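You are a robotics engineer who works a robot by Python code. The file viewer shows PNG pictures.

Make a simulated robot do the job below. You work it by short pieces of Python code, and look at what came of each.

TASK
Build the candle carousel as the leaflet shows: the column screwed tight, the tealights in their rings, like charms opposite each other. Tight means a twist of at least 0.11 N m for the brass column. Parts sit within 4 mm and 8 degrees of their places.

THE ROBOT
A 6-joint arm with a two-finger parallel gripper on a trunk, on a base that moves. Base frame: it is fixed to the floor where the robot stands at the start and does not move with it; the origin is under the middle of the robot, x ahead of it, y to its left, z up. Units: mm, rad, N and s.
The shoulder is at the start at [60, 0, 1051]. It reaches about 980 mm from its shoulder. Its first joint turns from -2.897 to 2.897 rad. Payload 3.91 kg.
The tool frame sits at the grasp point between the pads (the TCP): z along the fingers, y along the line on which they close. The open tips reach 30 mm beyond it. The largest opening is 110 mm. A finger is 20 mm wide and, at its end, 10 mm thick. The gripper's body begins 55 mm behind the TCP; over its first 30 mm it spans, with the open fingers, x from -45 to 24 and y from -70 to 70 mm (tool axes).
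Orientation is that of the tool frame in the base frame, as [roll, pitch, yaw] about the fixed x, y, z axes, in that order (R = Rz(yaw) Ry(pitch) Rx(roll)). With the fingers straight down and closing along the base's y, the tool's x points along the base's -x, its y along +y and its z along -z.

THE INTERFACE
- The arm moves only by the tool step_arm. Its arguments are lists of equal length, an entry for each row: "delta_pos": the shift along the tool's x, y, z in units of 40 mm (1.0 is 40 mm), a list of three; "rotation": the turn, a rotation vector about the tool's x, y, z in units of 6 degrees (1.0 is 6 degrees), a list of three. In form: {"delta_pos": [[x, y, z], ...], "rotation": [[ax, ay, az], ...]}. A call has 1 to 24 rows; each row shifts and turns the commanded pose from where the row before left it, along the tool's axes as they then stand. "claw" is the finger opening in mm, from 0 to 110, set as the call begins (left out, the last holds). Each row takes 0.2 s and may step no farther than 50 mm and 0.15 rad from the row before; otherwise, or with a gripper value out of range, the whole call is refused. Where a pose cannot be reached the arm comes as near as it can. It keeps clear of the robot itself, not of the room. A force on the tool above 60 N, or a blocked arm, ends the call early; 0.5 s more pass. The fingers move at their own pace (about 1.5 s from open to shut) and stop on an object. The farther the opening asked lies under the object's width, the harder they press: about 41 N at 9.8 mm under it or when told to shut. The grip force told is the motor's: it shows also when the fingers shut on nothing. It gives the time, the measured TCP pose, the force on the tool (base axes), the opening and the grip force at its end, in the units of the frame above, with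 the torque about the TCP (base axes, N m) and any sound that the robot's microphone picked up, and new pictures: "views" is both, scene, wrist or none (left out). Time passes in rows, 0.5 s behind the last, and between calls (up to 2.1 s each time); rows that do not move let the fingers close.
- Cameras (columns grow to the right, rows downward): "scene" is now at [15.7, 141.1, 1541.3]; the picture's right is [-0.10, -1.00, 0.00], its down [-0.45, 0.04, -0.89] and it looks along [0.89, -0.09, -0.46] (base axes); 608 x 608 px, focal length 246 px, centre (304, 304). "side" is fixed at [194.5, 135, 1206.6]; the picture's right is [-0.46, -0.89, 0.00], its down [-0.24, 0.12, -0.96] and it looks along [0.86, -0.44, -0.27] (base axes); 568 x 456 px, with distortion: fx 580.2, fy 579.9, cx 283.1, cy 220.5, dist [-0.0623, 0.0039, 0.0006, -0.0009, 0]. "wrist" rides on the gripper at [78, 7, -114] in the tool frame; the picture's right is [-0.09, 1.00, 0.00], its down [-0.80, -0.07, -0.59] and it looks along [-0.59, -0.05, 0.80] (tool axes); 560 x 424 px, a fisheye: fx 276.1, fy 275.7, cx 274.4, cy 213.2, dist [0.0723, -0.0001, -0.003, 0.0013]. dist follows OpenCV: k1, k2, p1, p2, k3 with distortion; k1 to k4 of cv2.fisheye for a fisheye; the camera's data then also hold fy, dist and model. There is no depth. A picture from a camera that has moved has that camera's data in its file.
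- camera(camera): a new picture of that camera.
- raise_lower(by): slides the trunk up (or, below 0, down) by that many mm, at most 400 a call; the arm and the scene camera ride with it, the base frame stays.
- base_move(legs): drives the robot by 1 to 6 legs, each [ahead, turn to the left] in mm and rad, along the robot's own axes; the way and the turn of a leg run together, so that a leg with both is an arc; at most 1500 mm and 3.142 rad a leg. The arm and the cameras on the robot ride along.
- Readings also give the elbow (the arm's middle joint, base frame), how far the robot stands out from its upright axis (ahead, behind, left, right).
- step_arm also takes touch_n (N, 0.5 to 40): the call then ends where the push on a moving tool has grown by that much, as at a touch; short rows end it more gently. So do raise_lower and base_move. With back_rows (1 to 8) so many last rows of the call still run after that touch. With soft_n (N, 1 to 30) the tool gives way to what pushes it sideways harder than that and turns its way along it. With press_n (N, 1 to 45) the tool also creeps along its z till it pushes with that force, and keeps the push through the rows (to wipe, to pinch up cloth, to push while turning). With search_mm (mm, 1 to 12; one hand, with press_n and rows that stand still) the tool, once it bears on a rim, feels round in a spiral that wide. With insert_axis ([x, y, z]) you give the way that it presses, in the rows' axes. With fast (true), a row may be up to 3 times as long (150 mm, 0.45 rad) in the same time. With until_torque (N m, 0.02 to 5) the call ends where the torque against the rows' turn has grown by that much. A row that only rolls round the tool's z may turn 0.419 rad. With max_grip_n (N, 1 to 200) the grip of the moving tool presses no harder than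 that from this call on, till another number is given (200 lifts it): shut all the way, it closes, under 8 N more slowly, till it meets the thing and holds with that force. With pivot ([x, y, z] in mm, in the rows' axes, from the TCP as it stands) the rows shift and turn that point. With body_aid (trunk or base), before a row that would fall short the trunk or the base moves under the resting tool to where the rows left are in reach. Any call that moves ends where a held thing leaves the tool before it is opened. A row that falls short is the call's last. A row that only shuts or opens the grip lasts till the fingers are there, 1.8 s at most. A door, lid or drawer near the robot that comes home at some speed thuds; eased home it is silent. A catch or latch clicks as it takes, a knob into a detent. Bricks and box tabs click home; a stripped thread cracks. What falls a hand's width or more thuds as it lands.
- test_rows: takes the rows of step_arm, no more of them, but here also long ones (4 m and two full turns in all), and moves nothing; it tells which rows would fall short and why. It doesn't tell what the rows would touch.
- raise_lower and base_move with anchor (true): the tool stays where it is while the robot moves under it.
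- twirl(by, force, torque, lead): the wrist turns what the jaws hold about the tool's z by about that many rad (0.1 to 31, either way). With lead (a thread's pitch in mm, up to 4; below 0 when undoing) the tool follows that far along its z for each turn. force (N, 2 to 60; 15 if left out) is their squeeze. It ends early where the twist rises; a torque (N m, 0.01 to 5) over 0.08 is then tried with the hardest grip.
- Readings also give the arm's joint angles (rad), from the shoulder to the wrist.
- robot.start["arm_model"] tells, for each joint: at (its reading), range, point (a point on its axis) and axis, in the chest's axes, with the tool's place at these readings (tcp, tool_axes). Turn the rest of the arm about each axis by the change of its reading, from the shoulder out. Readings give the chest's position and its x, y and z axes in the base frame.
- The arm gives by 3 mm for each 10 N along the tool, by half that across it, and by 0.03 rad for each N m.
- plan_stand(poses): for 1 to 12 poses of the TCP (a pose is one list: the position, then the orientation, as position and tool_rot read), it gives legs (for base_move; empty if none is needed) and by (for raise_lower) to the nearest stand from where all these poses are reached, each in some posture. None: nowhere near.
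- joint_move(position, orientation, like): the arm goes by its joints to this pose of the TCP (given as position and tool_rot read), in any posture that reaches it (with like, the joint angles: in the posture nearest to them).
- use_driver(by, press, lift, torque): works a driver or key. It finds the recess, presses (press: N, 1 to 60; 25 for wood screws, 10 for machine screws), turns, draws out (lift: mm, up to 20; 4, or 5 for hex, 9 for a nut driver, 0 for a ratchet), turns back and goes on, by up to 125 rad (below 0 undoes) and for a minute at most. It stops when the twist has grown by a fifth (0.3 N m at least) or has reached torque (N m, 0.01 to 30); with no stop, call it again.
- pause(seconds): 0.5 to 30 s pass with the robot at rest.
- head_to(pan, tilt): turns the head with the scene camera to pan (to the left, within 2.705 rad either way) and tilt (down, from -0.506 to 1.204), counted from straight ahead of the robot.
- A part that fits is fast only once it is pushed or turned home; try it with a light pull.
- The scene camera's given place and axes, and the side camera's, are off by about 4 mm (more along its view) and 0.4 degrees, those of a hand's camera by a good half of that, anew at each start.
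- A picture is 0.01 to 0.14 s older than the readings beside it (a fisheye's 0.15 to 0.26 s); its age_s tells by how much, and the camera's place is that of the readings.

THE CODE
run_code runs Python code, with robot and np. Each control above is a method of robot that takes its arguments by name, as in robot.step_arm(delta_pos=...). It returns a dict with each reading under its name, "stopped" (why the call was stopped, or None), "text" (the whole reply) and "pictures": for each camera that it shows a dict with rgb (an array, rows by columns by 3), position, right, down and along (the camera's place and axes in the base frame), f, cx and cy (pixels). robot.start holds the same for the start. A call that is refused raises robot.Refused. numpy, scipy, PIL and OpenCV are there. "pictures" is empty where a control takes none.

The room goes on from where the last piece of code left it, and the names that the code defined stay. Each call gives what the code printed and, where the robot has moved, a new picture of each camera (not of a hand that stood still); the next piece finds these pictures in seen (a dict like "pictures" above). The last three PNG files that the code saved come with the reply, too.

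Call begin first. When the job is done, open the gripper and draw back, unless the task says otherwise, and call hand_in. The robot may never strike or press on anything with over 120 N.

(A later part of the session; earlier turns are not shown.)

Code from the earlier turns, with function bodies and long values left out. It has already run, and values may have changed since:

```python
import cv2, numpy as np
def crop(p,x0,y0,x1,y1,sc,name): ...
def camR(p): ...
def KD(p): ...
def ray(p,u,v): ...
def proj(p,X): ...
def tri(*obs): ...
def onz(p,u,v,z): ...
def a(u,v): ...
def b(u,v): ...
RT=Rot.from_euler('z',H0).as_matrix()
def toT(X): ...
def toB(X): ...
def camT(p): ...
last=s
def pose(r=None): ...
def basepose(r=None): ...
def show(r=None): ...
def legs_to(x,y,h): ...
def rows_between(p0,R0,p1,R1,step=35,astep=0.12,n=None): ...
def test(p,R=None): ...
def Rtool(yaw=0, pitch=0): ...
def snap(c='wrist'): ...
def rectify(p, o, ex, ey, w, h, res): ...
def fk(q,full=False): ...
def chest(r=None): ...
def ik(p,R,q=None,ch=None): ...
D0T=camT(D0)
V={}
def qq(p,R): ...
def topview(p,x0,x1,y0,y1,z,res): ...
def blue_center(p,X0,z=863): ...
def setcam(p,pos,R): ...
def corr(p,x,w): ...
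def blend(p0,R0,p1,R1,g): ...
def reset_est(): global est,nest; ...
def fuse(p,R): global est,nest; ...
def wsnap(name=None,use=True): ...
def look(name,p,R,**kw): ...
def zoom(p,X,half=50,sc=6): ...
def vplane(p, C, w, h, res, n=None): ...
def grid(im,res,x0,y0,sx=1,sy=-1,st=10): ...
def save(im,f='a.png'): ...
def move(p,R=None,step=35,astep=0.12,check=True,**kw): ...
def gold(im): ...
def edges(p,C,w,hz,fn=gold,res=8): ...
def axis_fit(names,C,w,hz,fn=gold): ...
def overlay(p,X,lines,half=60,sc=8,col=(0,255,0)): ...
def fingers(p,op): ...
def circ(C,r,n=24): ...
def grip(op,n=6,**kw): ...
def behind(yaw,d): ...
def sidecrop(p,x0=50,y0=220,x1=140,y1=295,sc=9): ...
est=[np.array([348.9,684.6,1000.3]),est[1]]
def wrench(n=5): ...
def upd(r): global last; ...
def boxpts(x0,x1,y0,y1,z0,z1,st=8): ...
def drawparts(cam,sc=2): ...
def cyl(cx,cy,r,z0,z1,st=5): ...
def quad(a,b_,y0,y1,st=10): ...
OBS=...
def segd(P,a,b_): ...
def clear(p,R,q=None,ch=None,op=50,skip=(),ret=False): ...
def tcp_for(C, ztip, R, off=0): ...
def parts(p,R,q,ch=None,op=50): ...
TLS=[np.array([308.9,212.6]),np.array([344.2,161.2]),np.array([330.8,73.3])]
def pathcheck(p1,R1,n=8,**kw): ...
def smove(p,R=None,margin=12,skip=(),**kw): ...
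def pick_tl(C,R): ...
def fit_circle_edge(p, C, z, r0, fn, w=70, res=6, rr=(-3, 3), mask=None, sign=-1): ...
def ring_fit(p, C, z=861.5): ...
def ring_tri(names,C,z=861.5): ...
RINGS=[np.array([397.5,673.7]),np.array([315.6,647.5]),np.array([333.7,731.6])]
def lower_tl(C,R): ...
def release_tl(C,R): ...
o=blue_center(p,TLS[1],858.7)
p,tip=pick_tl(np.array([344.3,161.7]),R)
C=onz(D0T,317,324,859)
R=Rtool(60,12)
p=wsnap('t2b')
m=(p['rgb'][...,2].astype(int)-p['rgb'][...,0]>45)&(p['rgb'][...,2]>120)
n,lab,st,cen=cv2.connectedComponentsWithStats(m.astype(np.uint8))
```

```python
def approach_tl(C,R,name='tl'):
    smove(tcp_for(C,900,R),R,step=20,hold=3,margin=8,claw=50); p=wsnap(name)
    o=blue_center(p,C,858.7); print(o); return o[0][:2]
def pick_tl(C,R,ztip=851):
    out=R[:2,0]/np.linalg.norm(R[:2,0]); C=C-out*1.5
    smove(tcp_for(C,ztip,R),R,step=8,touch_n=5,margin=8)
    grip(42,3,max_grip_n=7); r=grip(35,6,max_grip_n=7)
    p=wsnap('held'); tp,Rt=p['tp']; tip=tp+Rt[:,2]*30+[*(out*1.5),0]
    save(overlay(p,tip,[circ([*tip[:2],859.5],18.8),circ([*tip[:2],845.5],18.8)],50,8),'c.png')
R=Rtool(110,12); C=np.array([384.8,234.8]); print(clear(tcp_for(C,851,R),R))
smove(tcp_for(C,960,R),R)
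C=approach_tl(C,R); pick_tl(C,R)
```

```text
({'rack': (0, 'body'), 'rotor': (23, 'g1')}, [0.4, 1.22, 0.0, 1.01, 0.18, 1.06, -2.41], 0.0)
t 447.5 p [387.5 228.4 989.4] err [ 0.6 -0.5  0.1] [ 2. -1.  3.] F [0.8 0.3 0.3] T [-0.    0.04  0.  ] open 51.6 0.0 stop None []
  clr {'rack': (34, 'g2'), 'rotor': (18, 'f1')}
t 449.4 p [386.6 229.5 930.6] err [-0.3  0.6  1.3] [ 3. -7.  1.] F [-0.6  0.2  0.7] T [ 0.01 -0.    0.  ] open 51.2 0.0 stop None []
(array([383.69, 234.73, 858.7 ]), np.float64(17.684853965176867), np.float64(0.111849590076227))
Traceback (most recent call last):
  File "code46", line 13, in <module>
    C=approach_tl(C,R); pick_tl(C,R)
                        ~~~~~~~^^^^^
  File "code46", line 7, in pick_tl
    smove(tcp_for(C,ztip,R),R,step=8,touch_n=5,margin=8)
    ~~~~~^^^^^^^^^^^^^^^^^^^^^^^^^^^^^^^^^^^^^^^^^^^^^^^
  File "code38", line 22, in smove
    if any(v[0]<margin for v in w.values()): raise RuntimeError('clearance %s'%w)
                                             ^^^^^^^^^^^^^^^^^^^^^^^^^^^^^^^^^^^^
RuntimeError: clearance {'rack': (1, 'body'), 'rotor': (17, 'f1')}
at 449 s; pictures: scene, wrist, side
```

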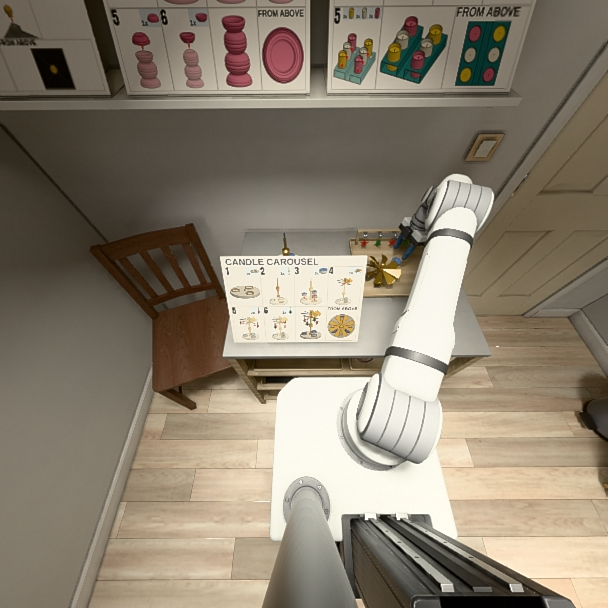

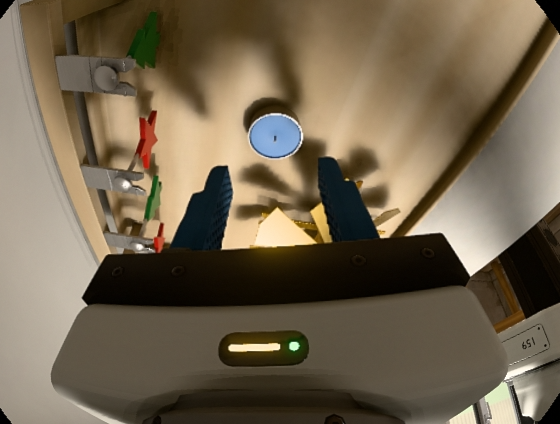

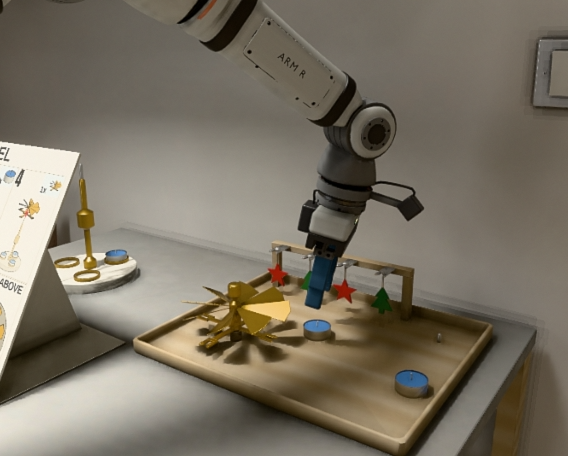

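```python
V['rk1']=V['tl']
for y in (60,70,80,90,100): R_=Rtool(y,12); print(y,clear(tcp_for(C,851,R_),R_))
save(np.hstack([grid(topview(V[n],440,520,170,410,920,4),4,410,520,-1,-1,10) for n in ('rk1','q')]))
save(np.hstack([grid(topview(V[n],440,520,170,410,920,4),4,410,520,-1,-1,10) for n in ('n','h')]),'b.png')
```

```text
60 ({'rack': (15, 'body'), 'rotor': (0, 'g1')}, [0.42, 1.12, 0.0, 1.24, 0.3, 0.78, -1.67], 0.0)
70 ({'rack': (14, 'body'), 'rotor': (1, 'g1')}, [0.42, 1.14, 0.0, 1.19, 0.28, 0.84, -1.83], 0.0)
80 ({'rack': (13, 'body'), 'rotor': (4, 'g1')}, [0.42, 1.16, 0.0, 1.14, 0.26, 0.9, -1.98], 0.0)
90 ({'rack': (9, 'body'), 'rotor': (9, 'g1')}, [0.41, 1.18, 0.0, 1.1, 0.24, 0.96, -2.13], 0.0)
100 ({'rack': (4, 'body'), 'rotor': (15, 'g1')}, [0.41, 1.2, 0.0, 1.05, 0.21, 1.01, -2.27], 0.0)
at 449 s; pictures: a.png, b.png
```

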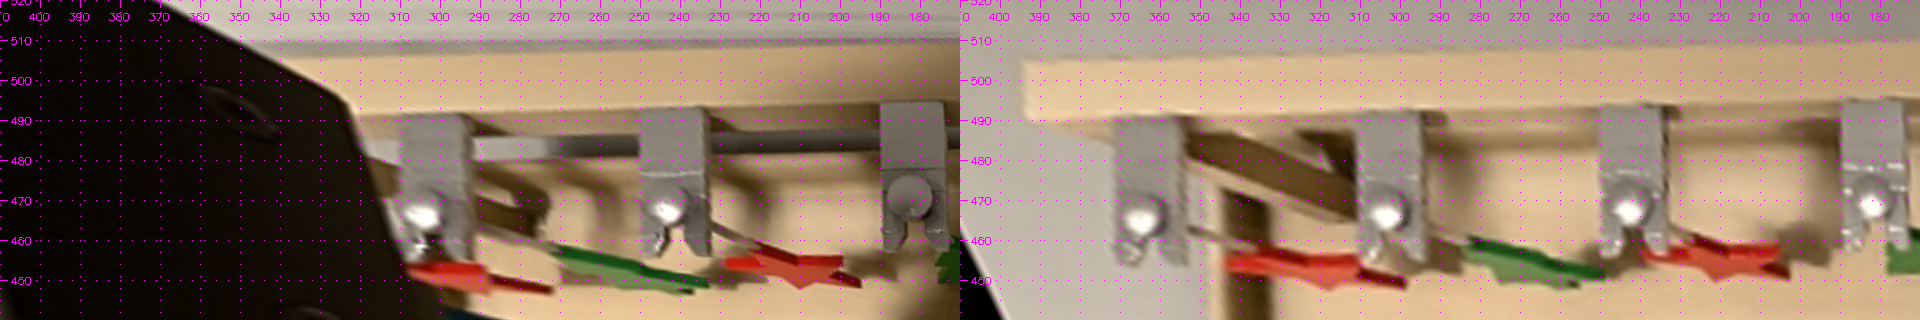

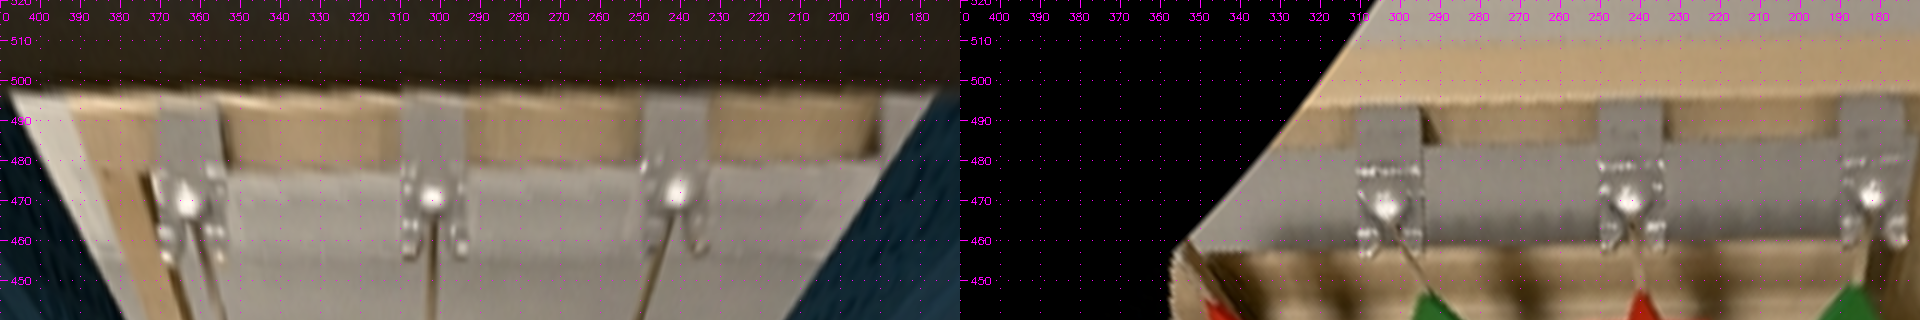

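```python
OBS['rack']=np.concatenate([boxpts(454,505,172,372,917,925,5),boxpts(490,508,148,396,845,925,6),boxpts(462,474,162,382,860,900,6)])
save(grid(topview(V['c'],220,400,230,410,895,5),5,410,400,-1,-1,10),'b.png')
def pick_tl(C,R,ztip=851,margin=8):
    out=R[:2,0]/np.linalg.norm(R[:2,0]); C=C-out*1.5
    smove(tcp_for(C,ztip,R),R,step=8,touch_n=5,margin=margin)
    grip(42,3,max_grip_n=7); r=grip(35,6,max_grip_n=7)
    p=wsnap('held'); tp,Rt=p['tp']; tip=tp+Rt[:,2]*30+[*(out*1.5),0]
    save(overlay(p,tip,[circ([*tip[:2],859.5],18.8),circ([*tip[:2],845.5],18.8)],50,8),'c.png')
R=Rtool(88,12)
smove(tcp_for(C,900,R),R,step=20,hold=3,margin=5,claw=47); p=wsnap('tl'); o=blue_center(p,C,858.7); print(o)
C=(C+o[0][:2])/2
pick_tl(C,R,margin=4)
```

```text
clr {'rack': (24, 'g2'), 'rotor': (6, 'f1')}
t 451.1 p [383.  228.1 929.1] err [-0.5 -0.4 -0.2] [ 2. -4.  2.] F [ 0.2 -0.2  0.9] T [-0.01  0.   -0.03] open 48.2 0.1 stop None []
(array([384.24, 235.01, 858.7 ]), np.float64(17.562199957545314), np.float64(0.14763695564457444))
  clr {'rack': (4, 'body'), 'rotor': (7, 'f1')}
t 453.6 p [384.5 230.9 881.4] err [0.7 0.8 1.1] [ 2. -3.  2.] F [-0.3 -0.5  1. ] T [ 0.02 -0.02  0.01] open 46.8 0.0 stop None []
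grip 41.6 0.2 F [-0.5 -0.2 -0.1] T [ 0.01  0.   -0.01] None [384.1 230.9 881.5]
grip 36.4 6.8 F [ 0.2 -0.7 -1.1] T [-0.05  0.01  0.  ] None [384.5 230.9 881. ]
at 456 s; pictures: scene, wrist, side, b.png, c.png
```

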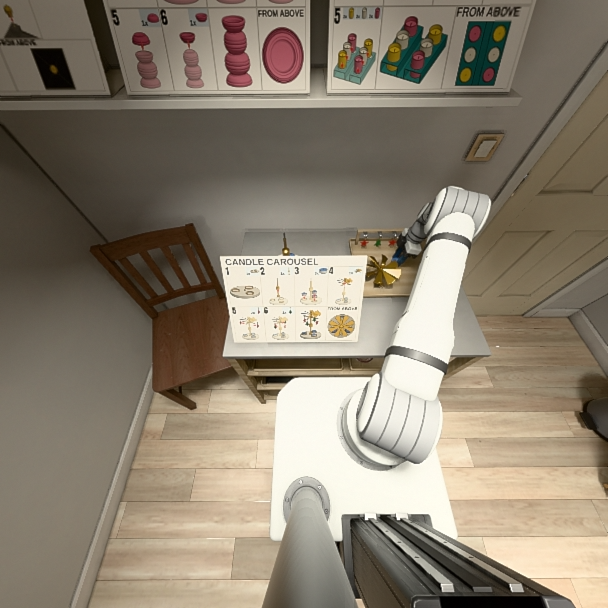

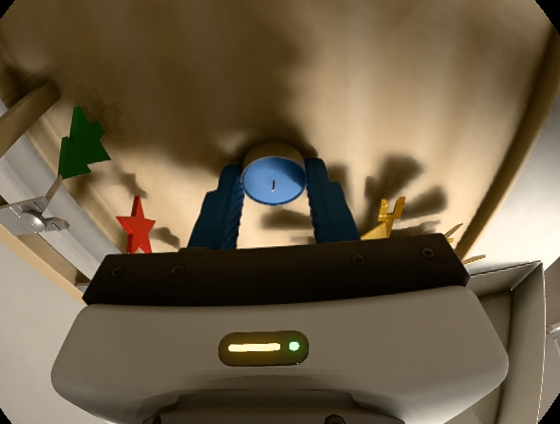

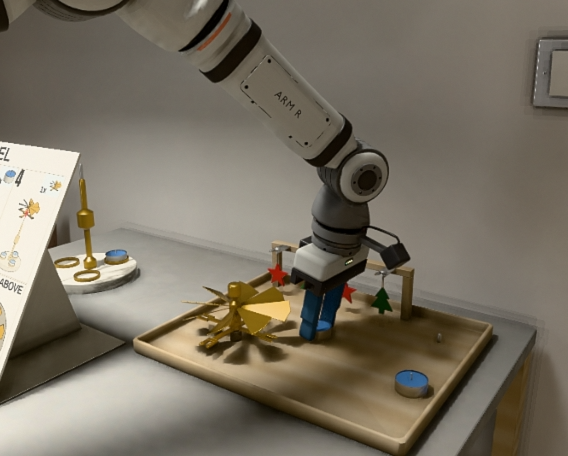

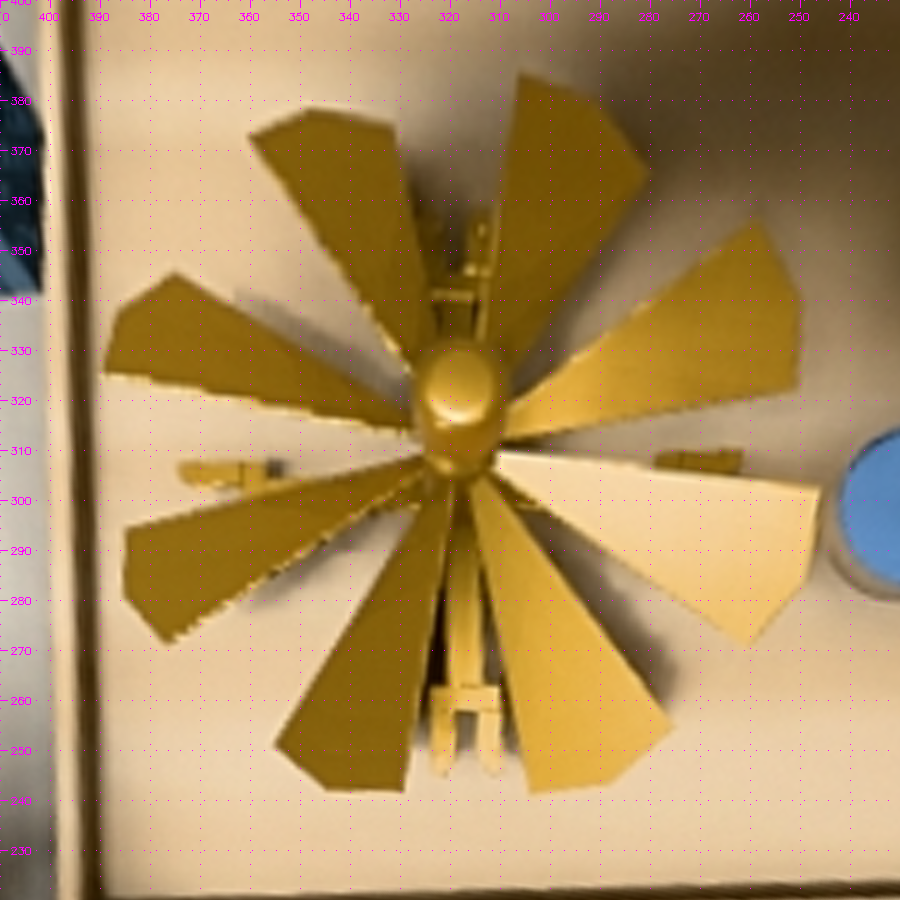

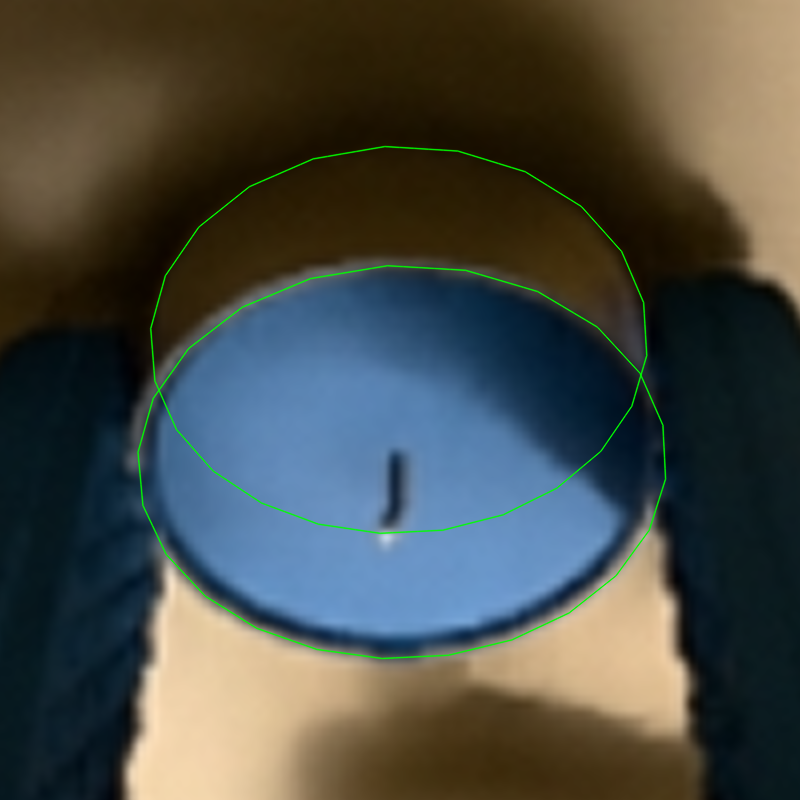

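```python
def held(lo=33): 
    assert last['opening']>lo and last['finger_force']>2,('lost',last['opening'])
tip=est[0]+est[1][:,2]*30
move(tcp_for(tip[:2]+[0,-3],880,R),R,step=6); held()
move(tcp_for(tip[:2]+[0,-10],990,R),R,step=20); held()
R=Rtool(20,12); smove(tcp_for([345,450],1060,R),R,step=30); held()
R=Rtool(-76,12); smove(tcp_for([325,748],1068,R),R,step=30,margin=15); held()
smove(tcp_for(RINGS[2]+[-3,12],960,R),R,step=20); held()
def over_ring(C,R,off=1.8,z=885):
    out=R[:2,0]/np.linalg.norm(R[:2,0])
    smove(tcp_for(C-out*off,z,R),R,step=12,hold=3,margin=6); held(); p=wsnap('ring')
    tp,Rt=p['tp']; tip=tp+Rt[:,2]*30+[*(out*off),0]; print('cup',tip,ring_fit(p,C,863.8))
    save(overlay(p,tip,[circ([*C,863.5],19.7),circ([*C,858],21.7),circ(tip+[0,0,8.3],18.8),circ(tip+[0,0,-5.7],18.8)],60,8))
over_ring(RINGS[2],R)
```

```text
t 458.1 p [383.2 226.6 910.1] err [-0.7 -0.6  0.8] [ 2. -3.  2.] F [-0.3  0.6  0.7] T [-0.    0.01  0.05] open 36.4 7.4 stop None []
t 459.8 p [ 385.6  220.4 1019.3] err [ 1.6  0.3 -0. ] [ 2. -3.  2.] F [ 0.4 -0.4  0.3] T [ 0.   -0.01  0.  ] open 36.4 6.9 stop None []
t 462.3 p [ 340.2  448.4 1087.2] err [ 1.1  0.5 -2.1] [ 2. -2. -3.] F [-0.   0.1  0.7] T [-0.   -0.01  0.01] open 36.4 7.2 stop None []
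  clr {'col': (26, 'f1')}
t 465.7 p [ 324.7  755.7 1096.9] err [ 1.2  1.6 -0.4] [-5.  4.  2.] F [-0.4 -0.1 -0.1] T [ 0.02 -0.04  0.05] open 36.4 7.0 stop None []
  clr {'col': (35, 'body')}
t 467.3 p [328.8 751.  989.1] err [-0.4  1.4 -0.2] [ 1. -1.  3.] F [ 0.4  0.4 -0.1] T [0.   0.01 0.01] open 36.4 7.1 stop None []
  clr {'col': (16, 'body')}
t 469.4 p [333.2 735.1 915. ] err [ 0.6 -0.8  0.7] [ 1. -1.  3.] F [1.  0.5 0.3] T [ 0.   -0.01  0.01] open 36.4 7.2 stop None []
cup [334.37 730.85 885.1 ] (array([333.8 , 731.34,  20.49]), 56, 0.11)
at 469 s; pictures: scene, wrist, side, a.png
```

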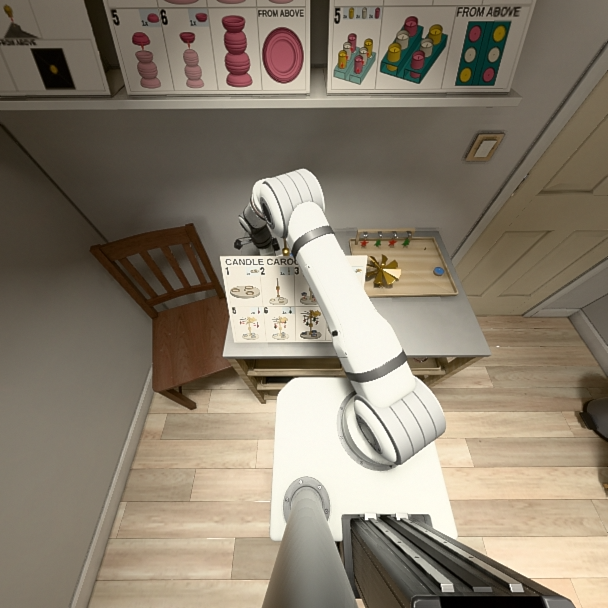

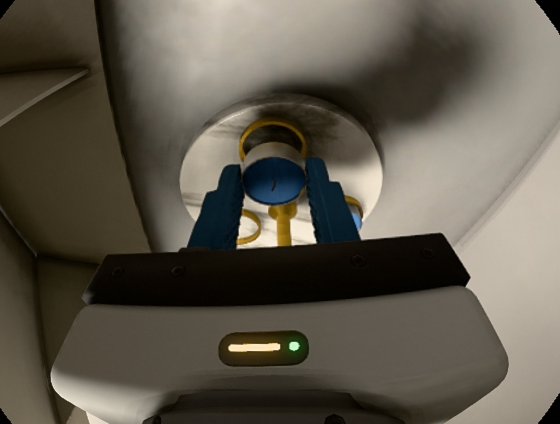

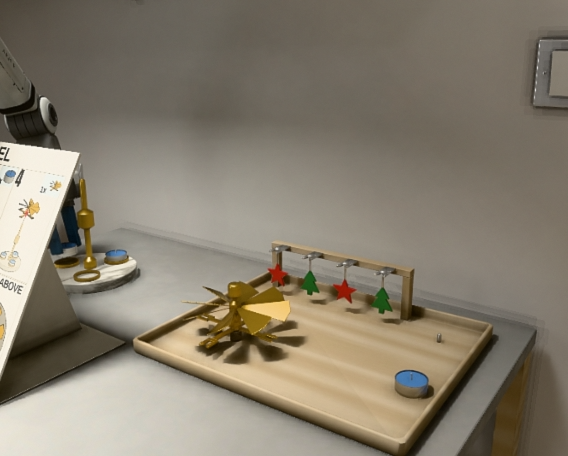

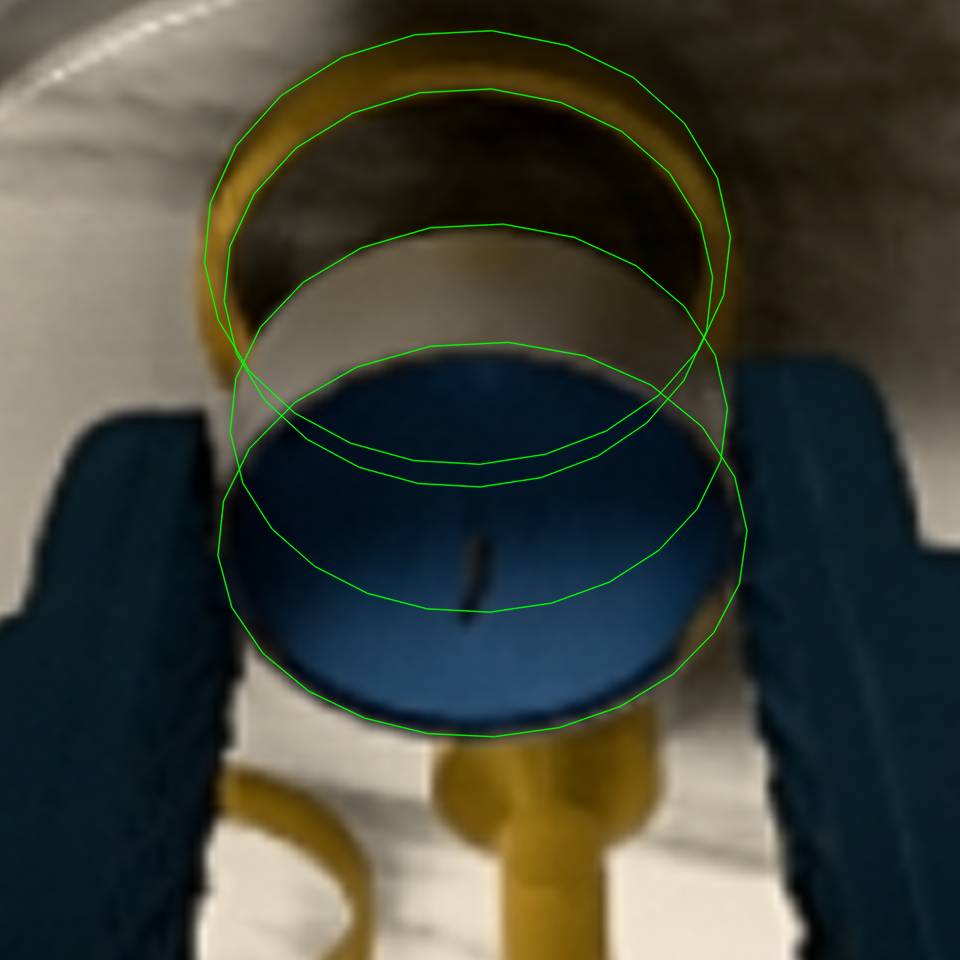

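```python
def lower_tl(C,R,off=1.8):
    out=R[:2,0]/np.linalg.norm(R[:2,0]); Ct=C-out*off
    move(tcp_for(Ct,873,R),R,step=6,hold=2); held()
    r=move(tcp_for(Ct,864.8,R),R,step=1.0,touch_n=2.5,hold=0)
    upd(robot.pause(seconds=0.5)); p=wsnap('low',use=False); tp,Rt=p['tp']; tip=tp+Rt[:,2]*30+[*(out*off),0]; print('cup',tip,np.array(last['mean force'])@RT)
    save(overlay(p,tip,[circ([*C,863.5],19.7),circ(tip+[0,0,8.3],18.8)],60,8))
    save(sidecrop(snap('side'),50,190,160,300,7),'b.png')
lower_tl(np.array([333.7,731.5]),R)
```

```text
t 470.5 p [333.9 735.  901.6] err [ 1.2 -0.8 -0.7] [ 1. -1.  3.] F [-0.5  0.7  0.1] T [-0.03  0.04  0.03] open 36.4 7.0 stop None []
EXTRA {'stopped in row 9': "the force on the tool changed by as much as was asked; the commanded pose now lies on the row's line, as far along as the tool got"}
t 472.9 p [331.5 736.7 895.6] err [-1.2  0.9  1.5] [ 1. -1.  3.] F [ 0.4 -0.3  1.5] T [ 0.01 -0.03 -0.01] open 36.4 6.9 stop stopped in row 9: the force on the tool changed by as much as was asked; the commanded pose now lies on the row's line, as far along as the tool got []
cup [333.21 732.75 865.27] [-0.56 -0.23  1.23]
at 473 s; pictures: scene, wrist, side, a.png, b.png
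```

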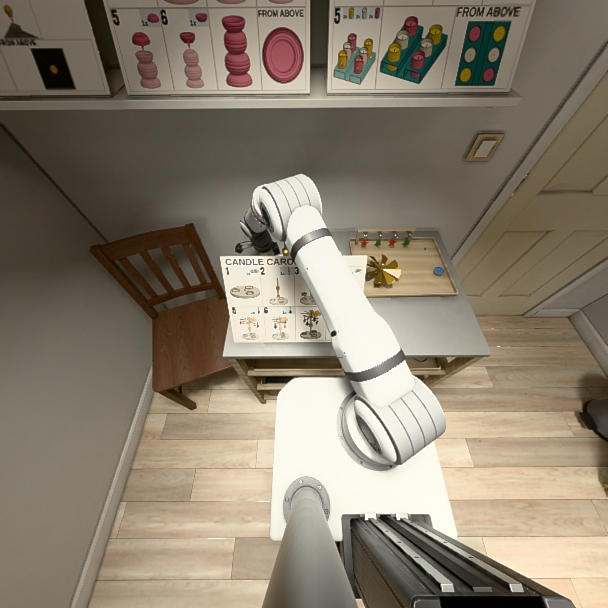

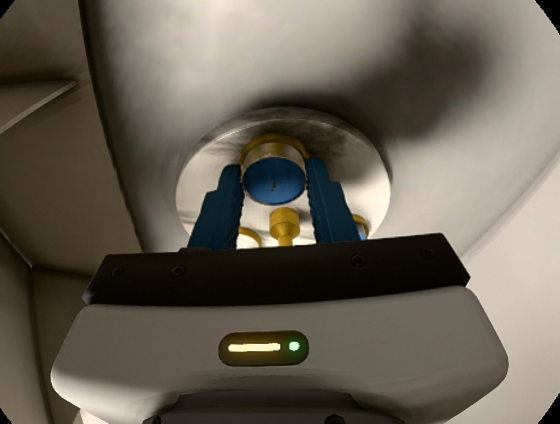

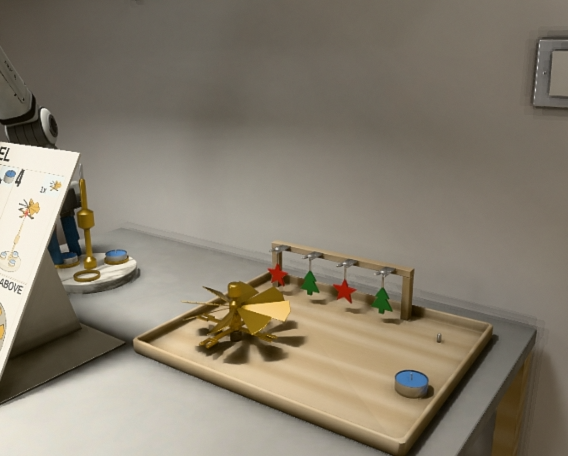

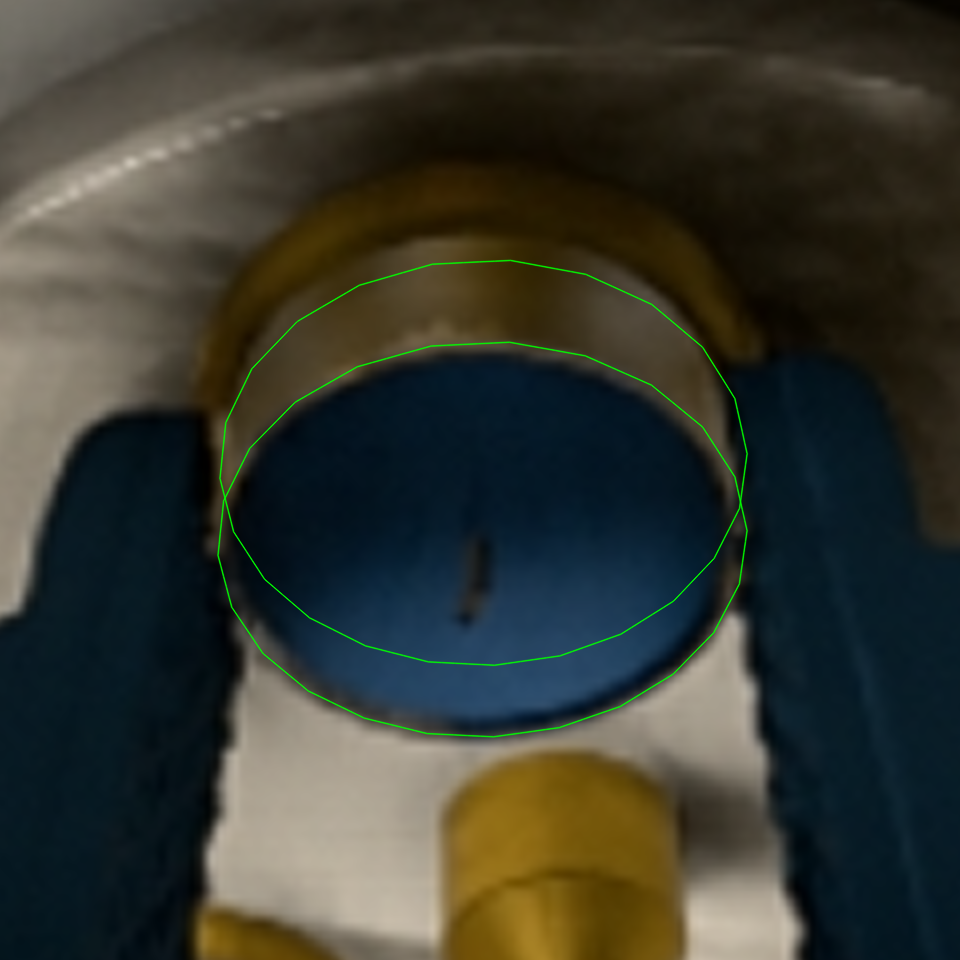

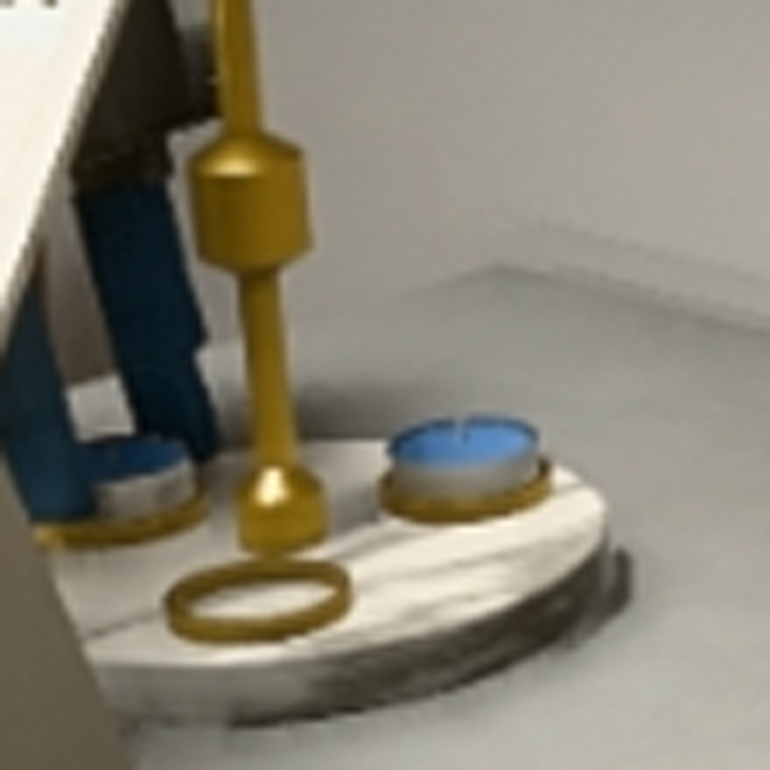

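```python
def release_tl(C,R):
    move(est[0]+[0,0,1.0],est[1],hold=0,fz=False,quiet=True)
    grip(47,4)
    out=R[:2,0]/np.linalg.norm(R[:2,0])
    move(tcp_for(C+out*1,885,R),R,step=7,quiet=True)
    smove(tcp_for(C+out*10,915,R),R,step=15,hold=3,margin=8); p=wsnap('rel')
    print(blue_center(p,C,871.3))
    save(overlay(p,[*C,865],[circ([*C,863.5],21.7),circ([*C,872],18.8)],50,8))
release_tl(RINGS[2],R)
smove(tcp_for([322,752],1066,R),R,step=25)
R=Rtool(0,10); smove(tcp_for([340,450],1066,R),R,step=30)
R=Rtool(30,13); smove(tcp_for(TLS[2],975,R),R,step=30)
C=approach_tl(TLS[2]+[0,1],R); pick_tl(C,R)
save(sidecrop(snap('side'),50,220,160,300,7),'b.png')
```

```text
grip 47.3 0.2 F [-0.2  0.4  0.4] T [ 0.04 -0.01  0.  ] None [331.7 738.2 897.6]
  clr {'col': (20, 'body')}
t 477.5 p [330.8 746.9 944.5] err [ 1.  -0.5  0.2] [-1.  0. -1.] F [ 0.1  0.3 -0.3] T [-0.01  0.02  0.01] open 47.3 0.1 stop None []
(array([333.85, 730.96, 871.3 ]), np.float64(17.620592479610888), np.float64(0.1411073651570427))
  clr {'col': (31, 'body')}
t 479.4 p [ 320.9  758.6 1095.5] err [0.4 0.5 0.2] [-1.  0. -1.] F [ 0.5  1.1 -0.9] T [-0.01 -0.02  0.01] open 47.3 0.1 stop None []
  clr {'col': (27, 'f1')}
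t 482.5 p [ 335.2  450.1 1094.9] err [ 0.4  0.1 -0.6] [-2. -1.  0.] F [-0.6 -0.1 -0.3] T [ 0.05 -0.   -0.01] open 47.3 0.0 stop None []
t 486.1 p [ 323.8   70.5 1006.5] err [-1.2  0.6  2.3] [-1. -1. -6.] F [ 0.1  0.  -0.1] T [0.01 0.   0.01] open 47.3 0.2 stop None []
t 487.5 p [323.9  71.8 930.8] err [-1.1  0.9  1.6] [-1. -1. -6.] F [-0.8 -0.8  0.1] T [-0.01  0.    0.  ] open 50.2 0.1 stop None []
(array([331.15,  73.52, 858.7 ]), np.float64(17.663551304715494), np.float64(0.2475032026463451))
EXTRA {'stopped in row 7': "the force on the tool changed by as much as was asked; the commanded pose now lies on the row's line, as far along as the tool got"}
t 490.0 p [324.8  70.6 890. ] err [-1.8 -0.3  9.8] [-2. -3.  3.] F [-0.1 -0.7  1.7] T [-0.04 -0.01 -0.03] open 50.2 0.1 stop stopped in row 7: the force on the tool changed by as much as was asked; the commanded pose now lies on the row's line, as far along as the tool got []
grip 41.6 0.1 F [-0.4 -0.4  0.4] T [ 0.04 -0.01 -0.01] None [325.1  70.6 890.2]
grip 34.4 0.0 F [-0.9  1.3 -0.7] T [-0.03 -0.04  0.  ] None [325.4  70.6 889.7]
at 493 s; pictures: scene, wrist, side, a.png, c.png, b.png
```

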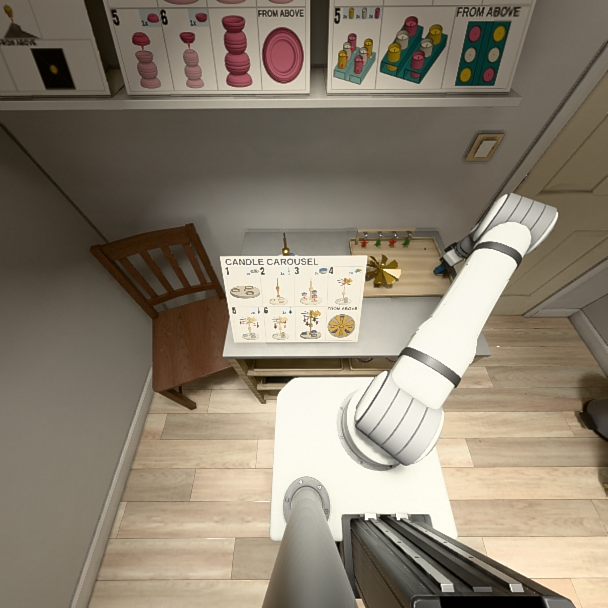

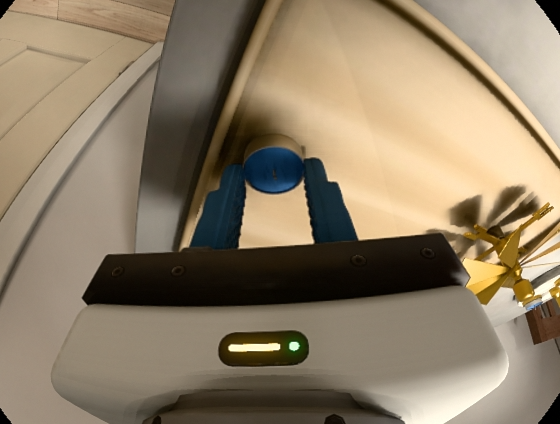

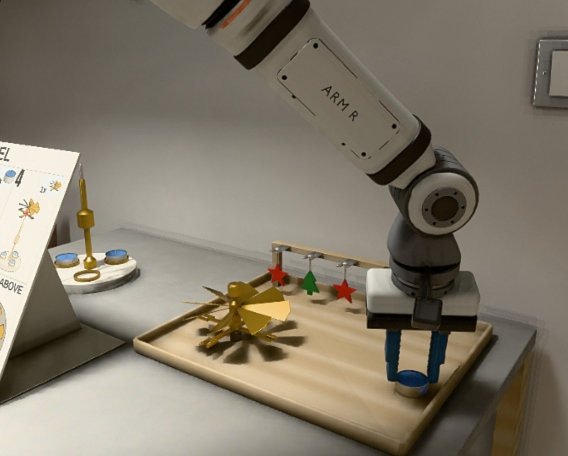

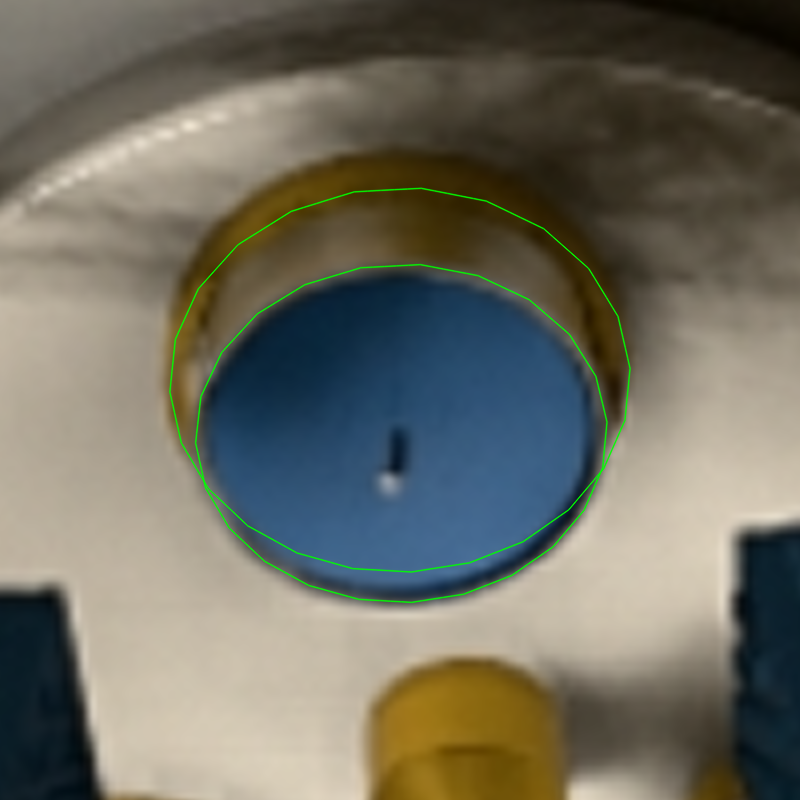

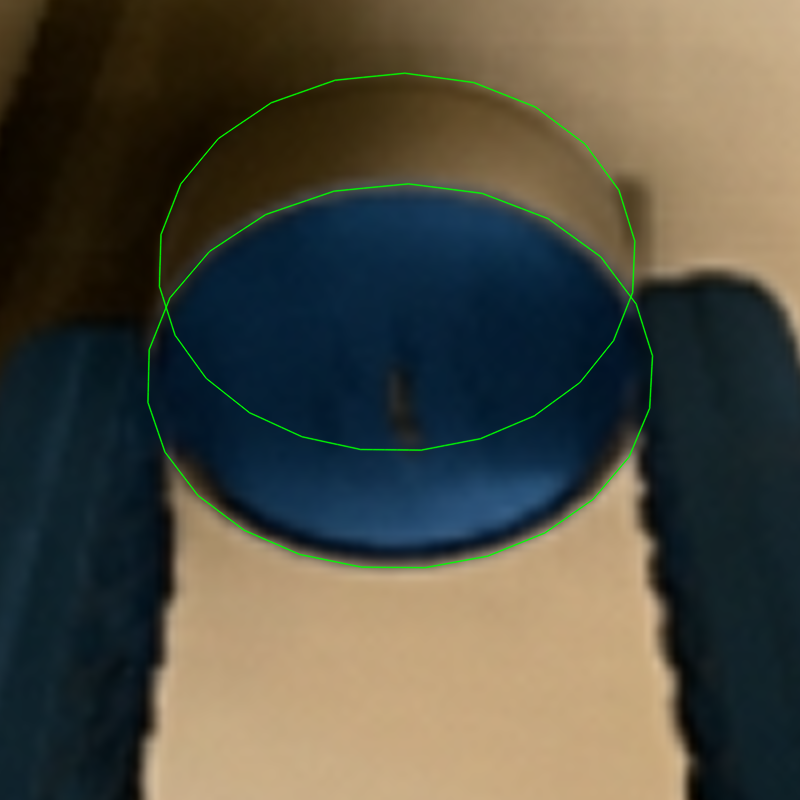

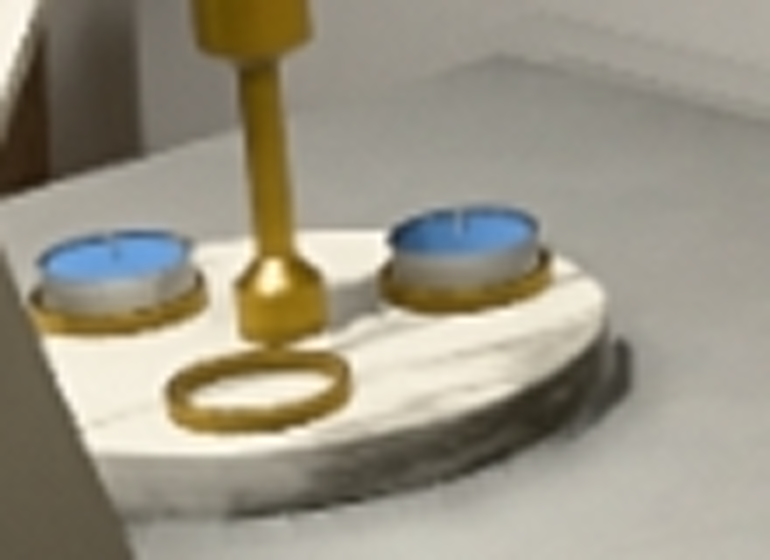

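```python
move(tcp_for(C,900,R),R,step=10)
R=Rtool(85,13); print(clear(tcp_for(C,851,R),R))
C=(C+approach_tl(C,R))/2; pick_tl(C,R)
```

```text
t 494.3 p [324.8  70.3 931. ] err [-0.5  0.2  1.8] [ 5. -1. -5.] F [ 0.3 -0.3  1. ] T [ 0.01 -0.   -0.01] open 34.4 0.0 stop None []
({}, [0.66, 1.29, 0.0, 0.86, 0.21, 1.12, -2.24], 0.0)
t 496.7 p [330.8  65.9 929.5] err [ 0.2 -0.9  0.3] [ 1.  5. -3.] F [ 0.7 -0.1  0.6] T [-0.02  0.    0.03] open 50.3 0.1 stop None []
(array([330.62,  72.81, 858.7 ]), np.float64(17.593594562921485), np.float64(0.12987938278397027))
t 499.5 p [331.7  67.3 879.3] err [ 1.2 -0.7 -0.9] [ 3.  5. -4.] F [-0.1 -0.2  0.1] T [-0.04 -0.03  0.02] open 50.3 0.0 stop None []
grip 43.3 0.0 F [-0.4 -0.2  0.7] T [-0.03 -0.01 -0.02] None [331.   68.5 879.8]
grip 36.5 7.7 F [ 0.3 -0.3  0.7] T [-0.01 -0.03 -0.02] None [331.6  68.8 879.3]
at 503 s; pictures: scene, wrist, side, c.png
```

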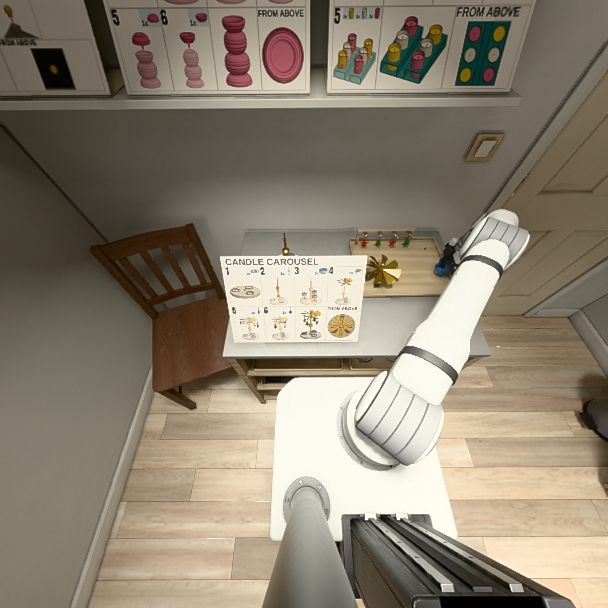

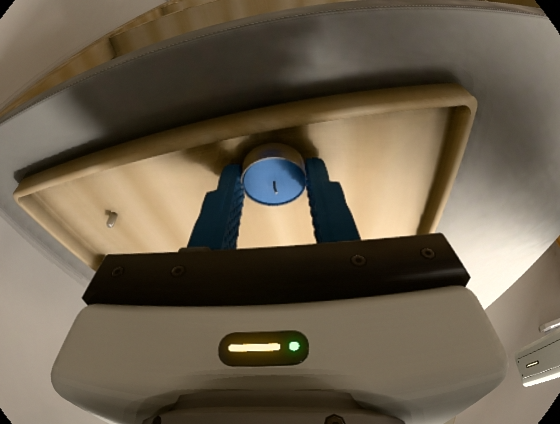

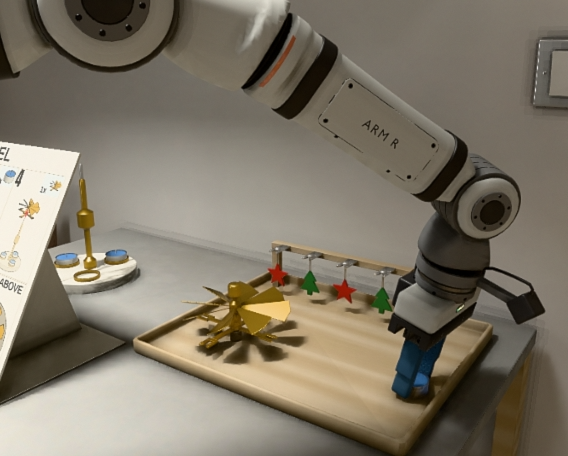

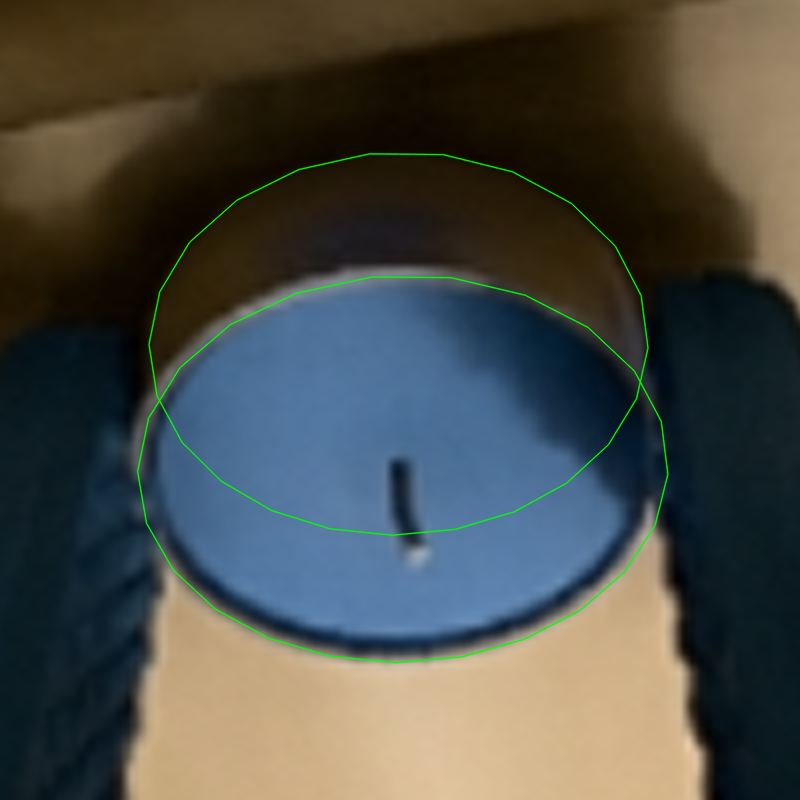

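```python
for y in (55,62,70): R_=Rtool(y,13); print(y,clear(tcp_for(RINGS[1],865,R_),R_))
tip=est[0]+est[1][:,2]*30
move(tcp_for(tip[:2],880,R),R,step=6); held()
move(tcp_for(tip[:2]+[0,30],985,R),R,step=20); held()
R=Rtool(66,13); smove(tcp_for([335,470],985,R),R,step=30); held()
smove(tcp_for(RINGS[1]+[0,-25],940,R),R,step=25); held()
over_ring(RINGS[1],R)
```

```text
55 ({'leaf': (34, 'fore'), 'col': (11, 'body')}, [-0.26, 0.9, 0.0, 1.72, 0.41, 0.37, -1.07], 0.0)
62 ({'leaf': (38, 'fore'), 'col': (9, 'body')}, [-0.25, 0.9, 0.0, 1.71, 0.43, 0.41, -1.21], 0.0)
70 ({'leaf': (43, 'fore'), 'col': (7, 'body')}, [-0.24, 0.91, 0.0, 1.68, 0.44, 0.45, -1.36], 0.0)
t 504.7 p [331.   67.8 908.8] err [ 0.4  0.1 -0.4] [ 3.  5. -4.] F [-0.7 -0.2 -0.2] T [ 0.01 -0.    0.04] open 36.5 8.2 stop None []
t 506.6 p [ 331.2   98.  1014.9] err [0.5 0.3 0.7] [ 2.  0. -1.] F [0.7 0.4 0.3] T [-0.    0.01 -0.01] open 36.5 8.4 stop None []
t 509.8 p [ 331.4  463.7 1013.9] err [-0.9 -0.1 -0.3] [-3.  2.  2.] F [ 0.1 -0.4  0.4] T [-0.02  0.   -0.01] open 36.5 8.3 stop None []
t 511.7 p [311.2 617.2 968.7] err [-1.7  0.8 -0.5] [ 6. -6.  2.] F [-0.4  0.9 -0.3] T [-0.03 -0.01 -0.01] open 36.5 8.2 stop None []
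  clr {'col': (16, 'body')}
t 513.6 p [312.  643.7 915. ] err [-1.6  0.7  0.8] [ 5. -6.  3.] F [-0.3  0.3 -0.4] T [ 0.02 -0.02 -0.02] open 36.5 7.5 stop None []
cup [314.44 648.02 885.24] (array([314.22, 646.28,  19.7 ]), 56, 0.16)
at 514 s; pictures: scene, wrist, side, a.png
```

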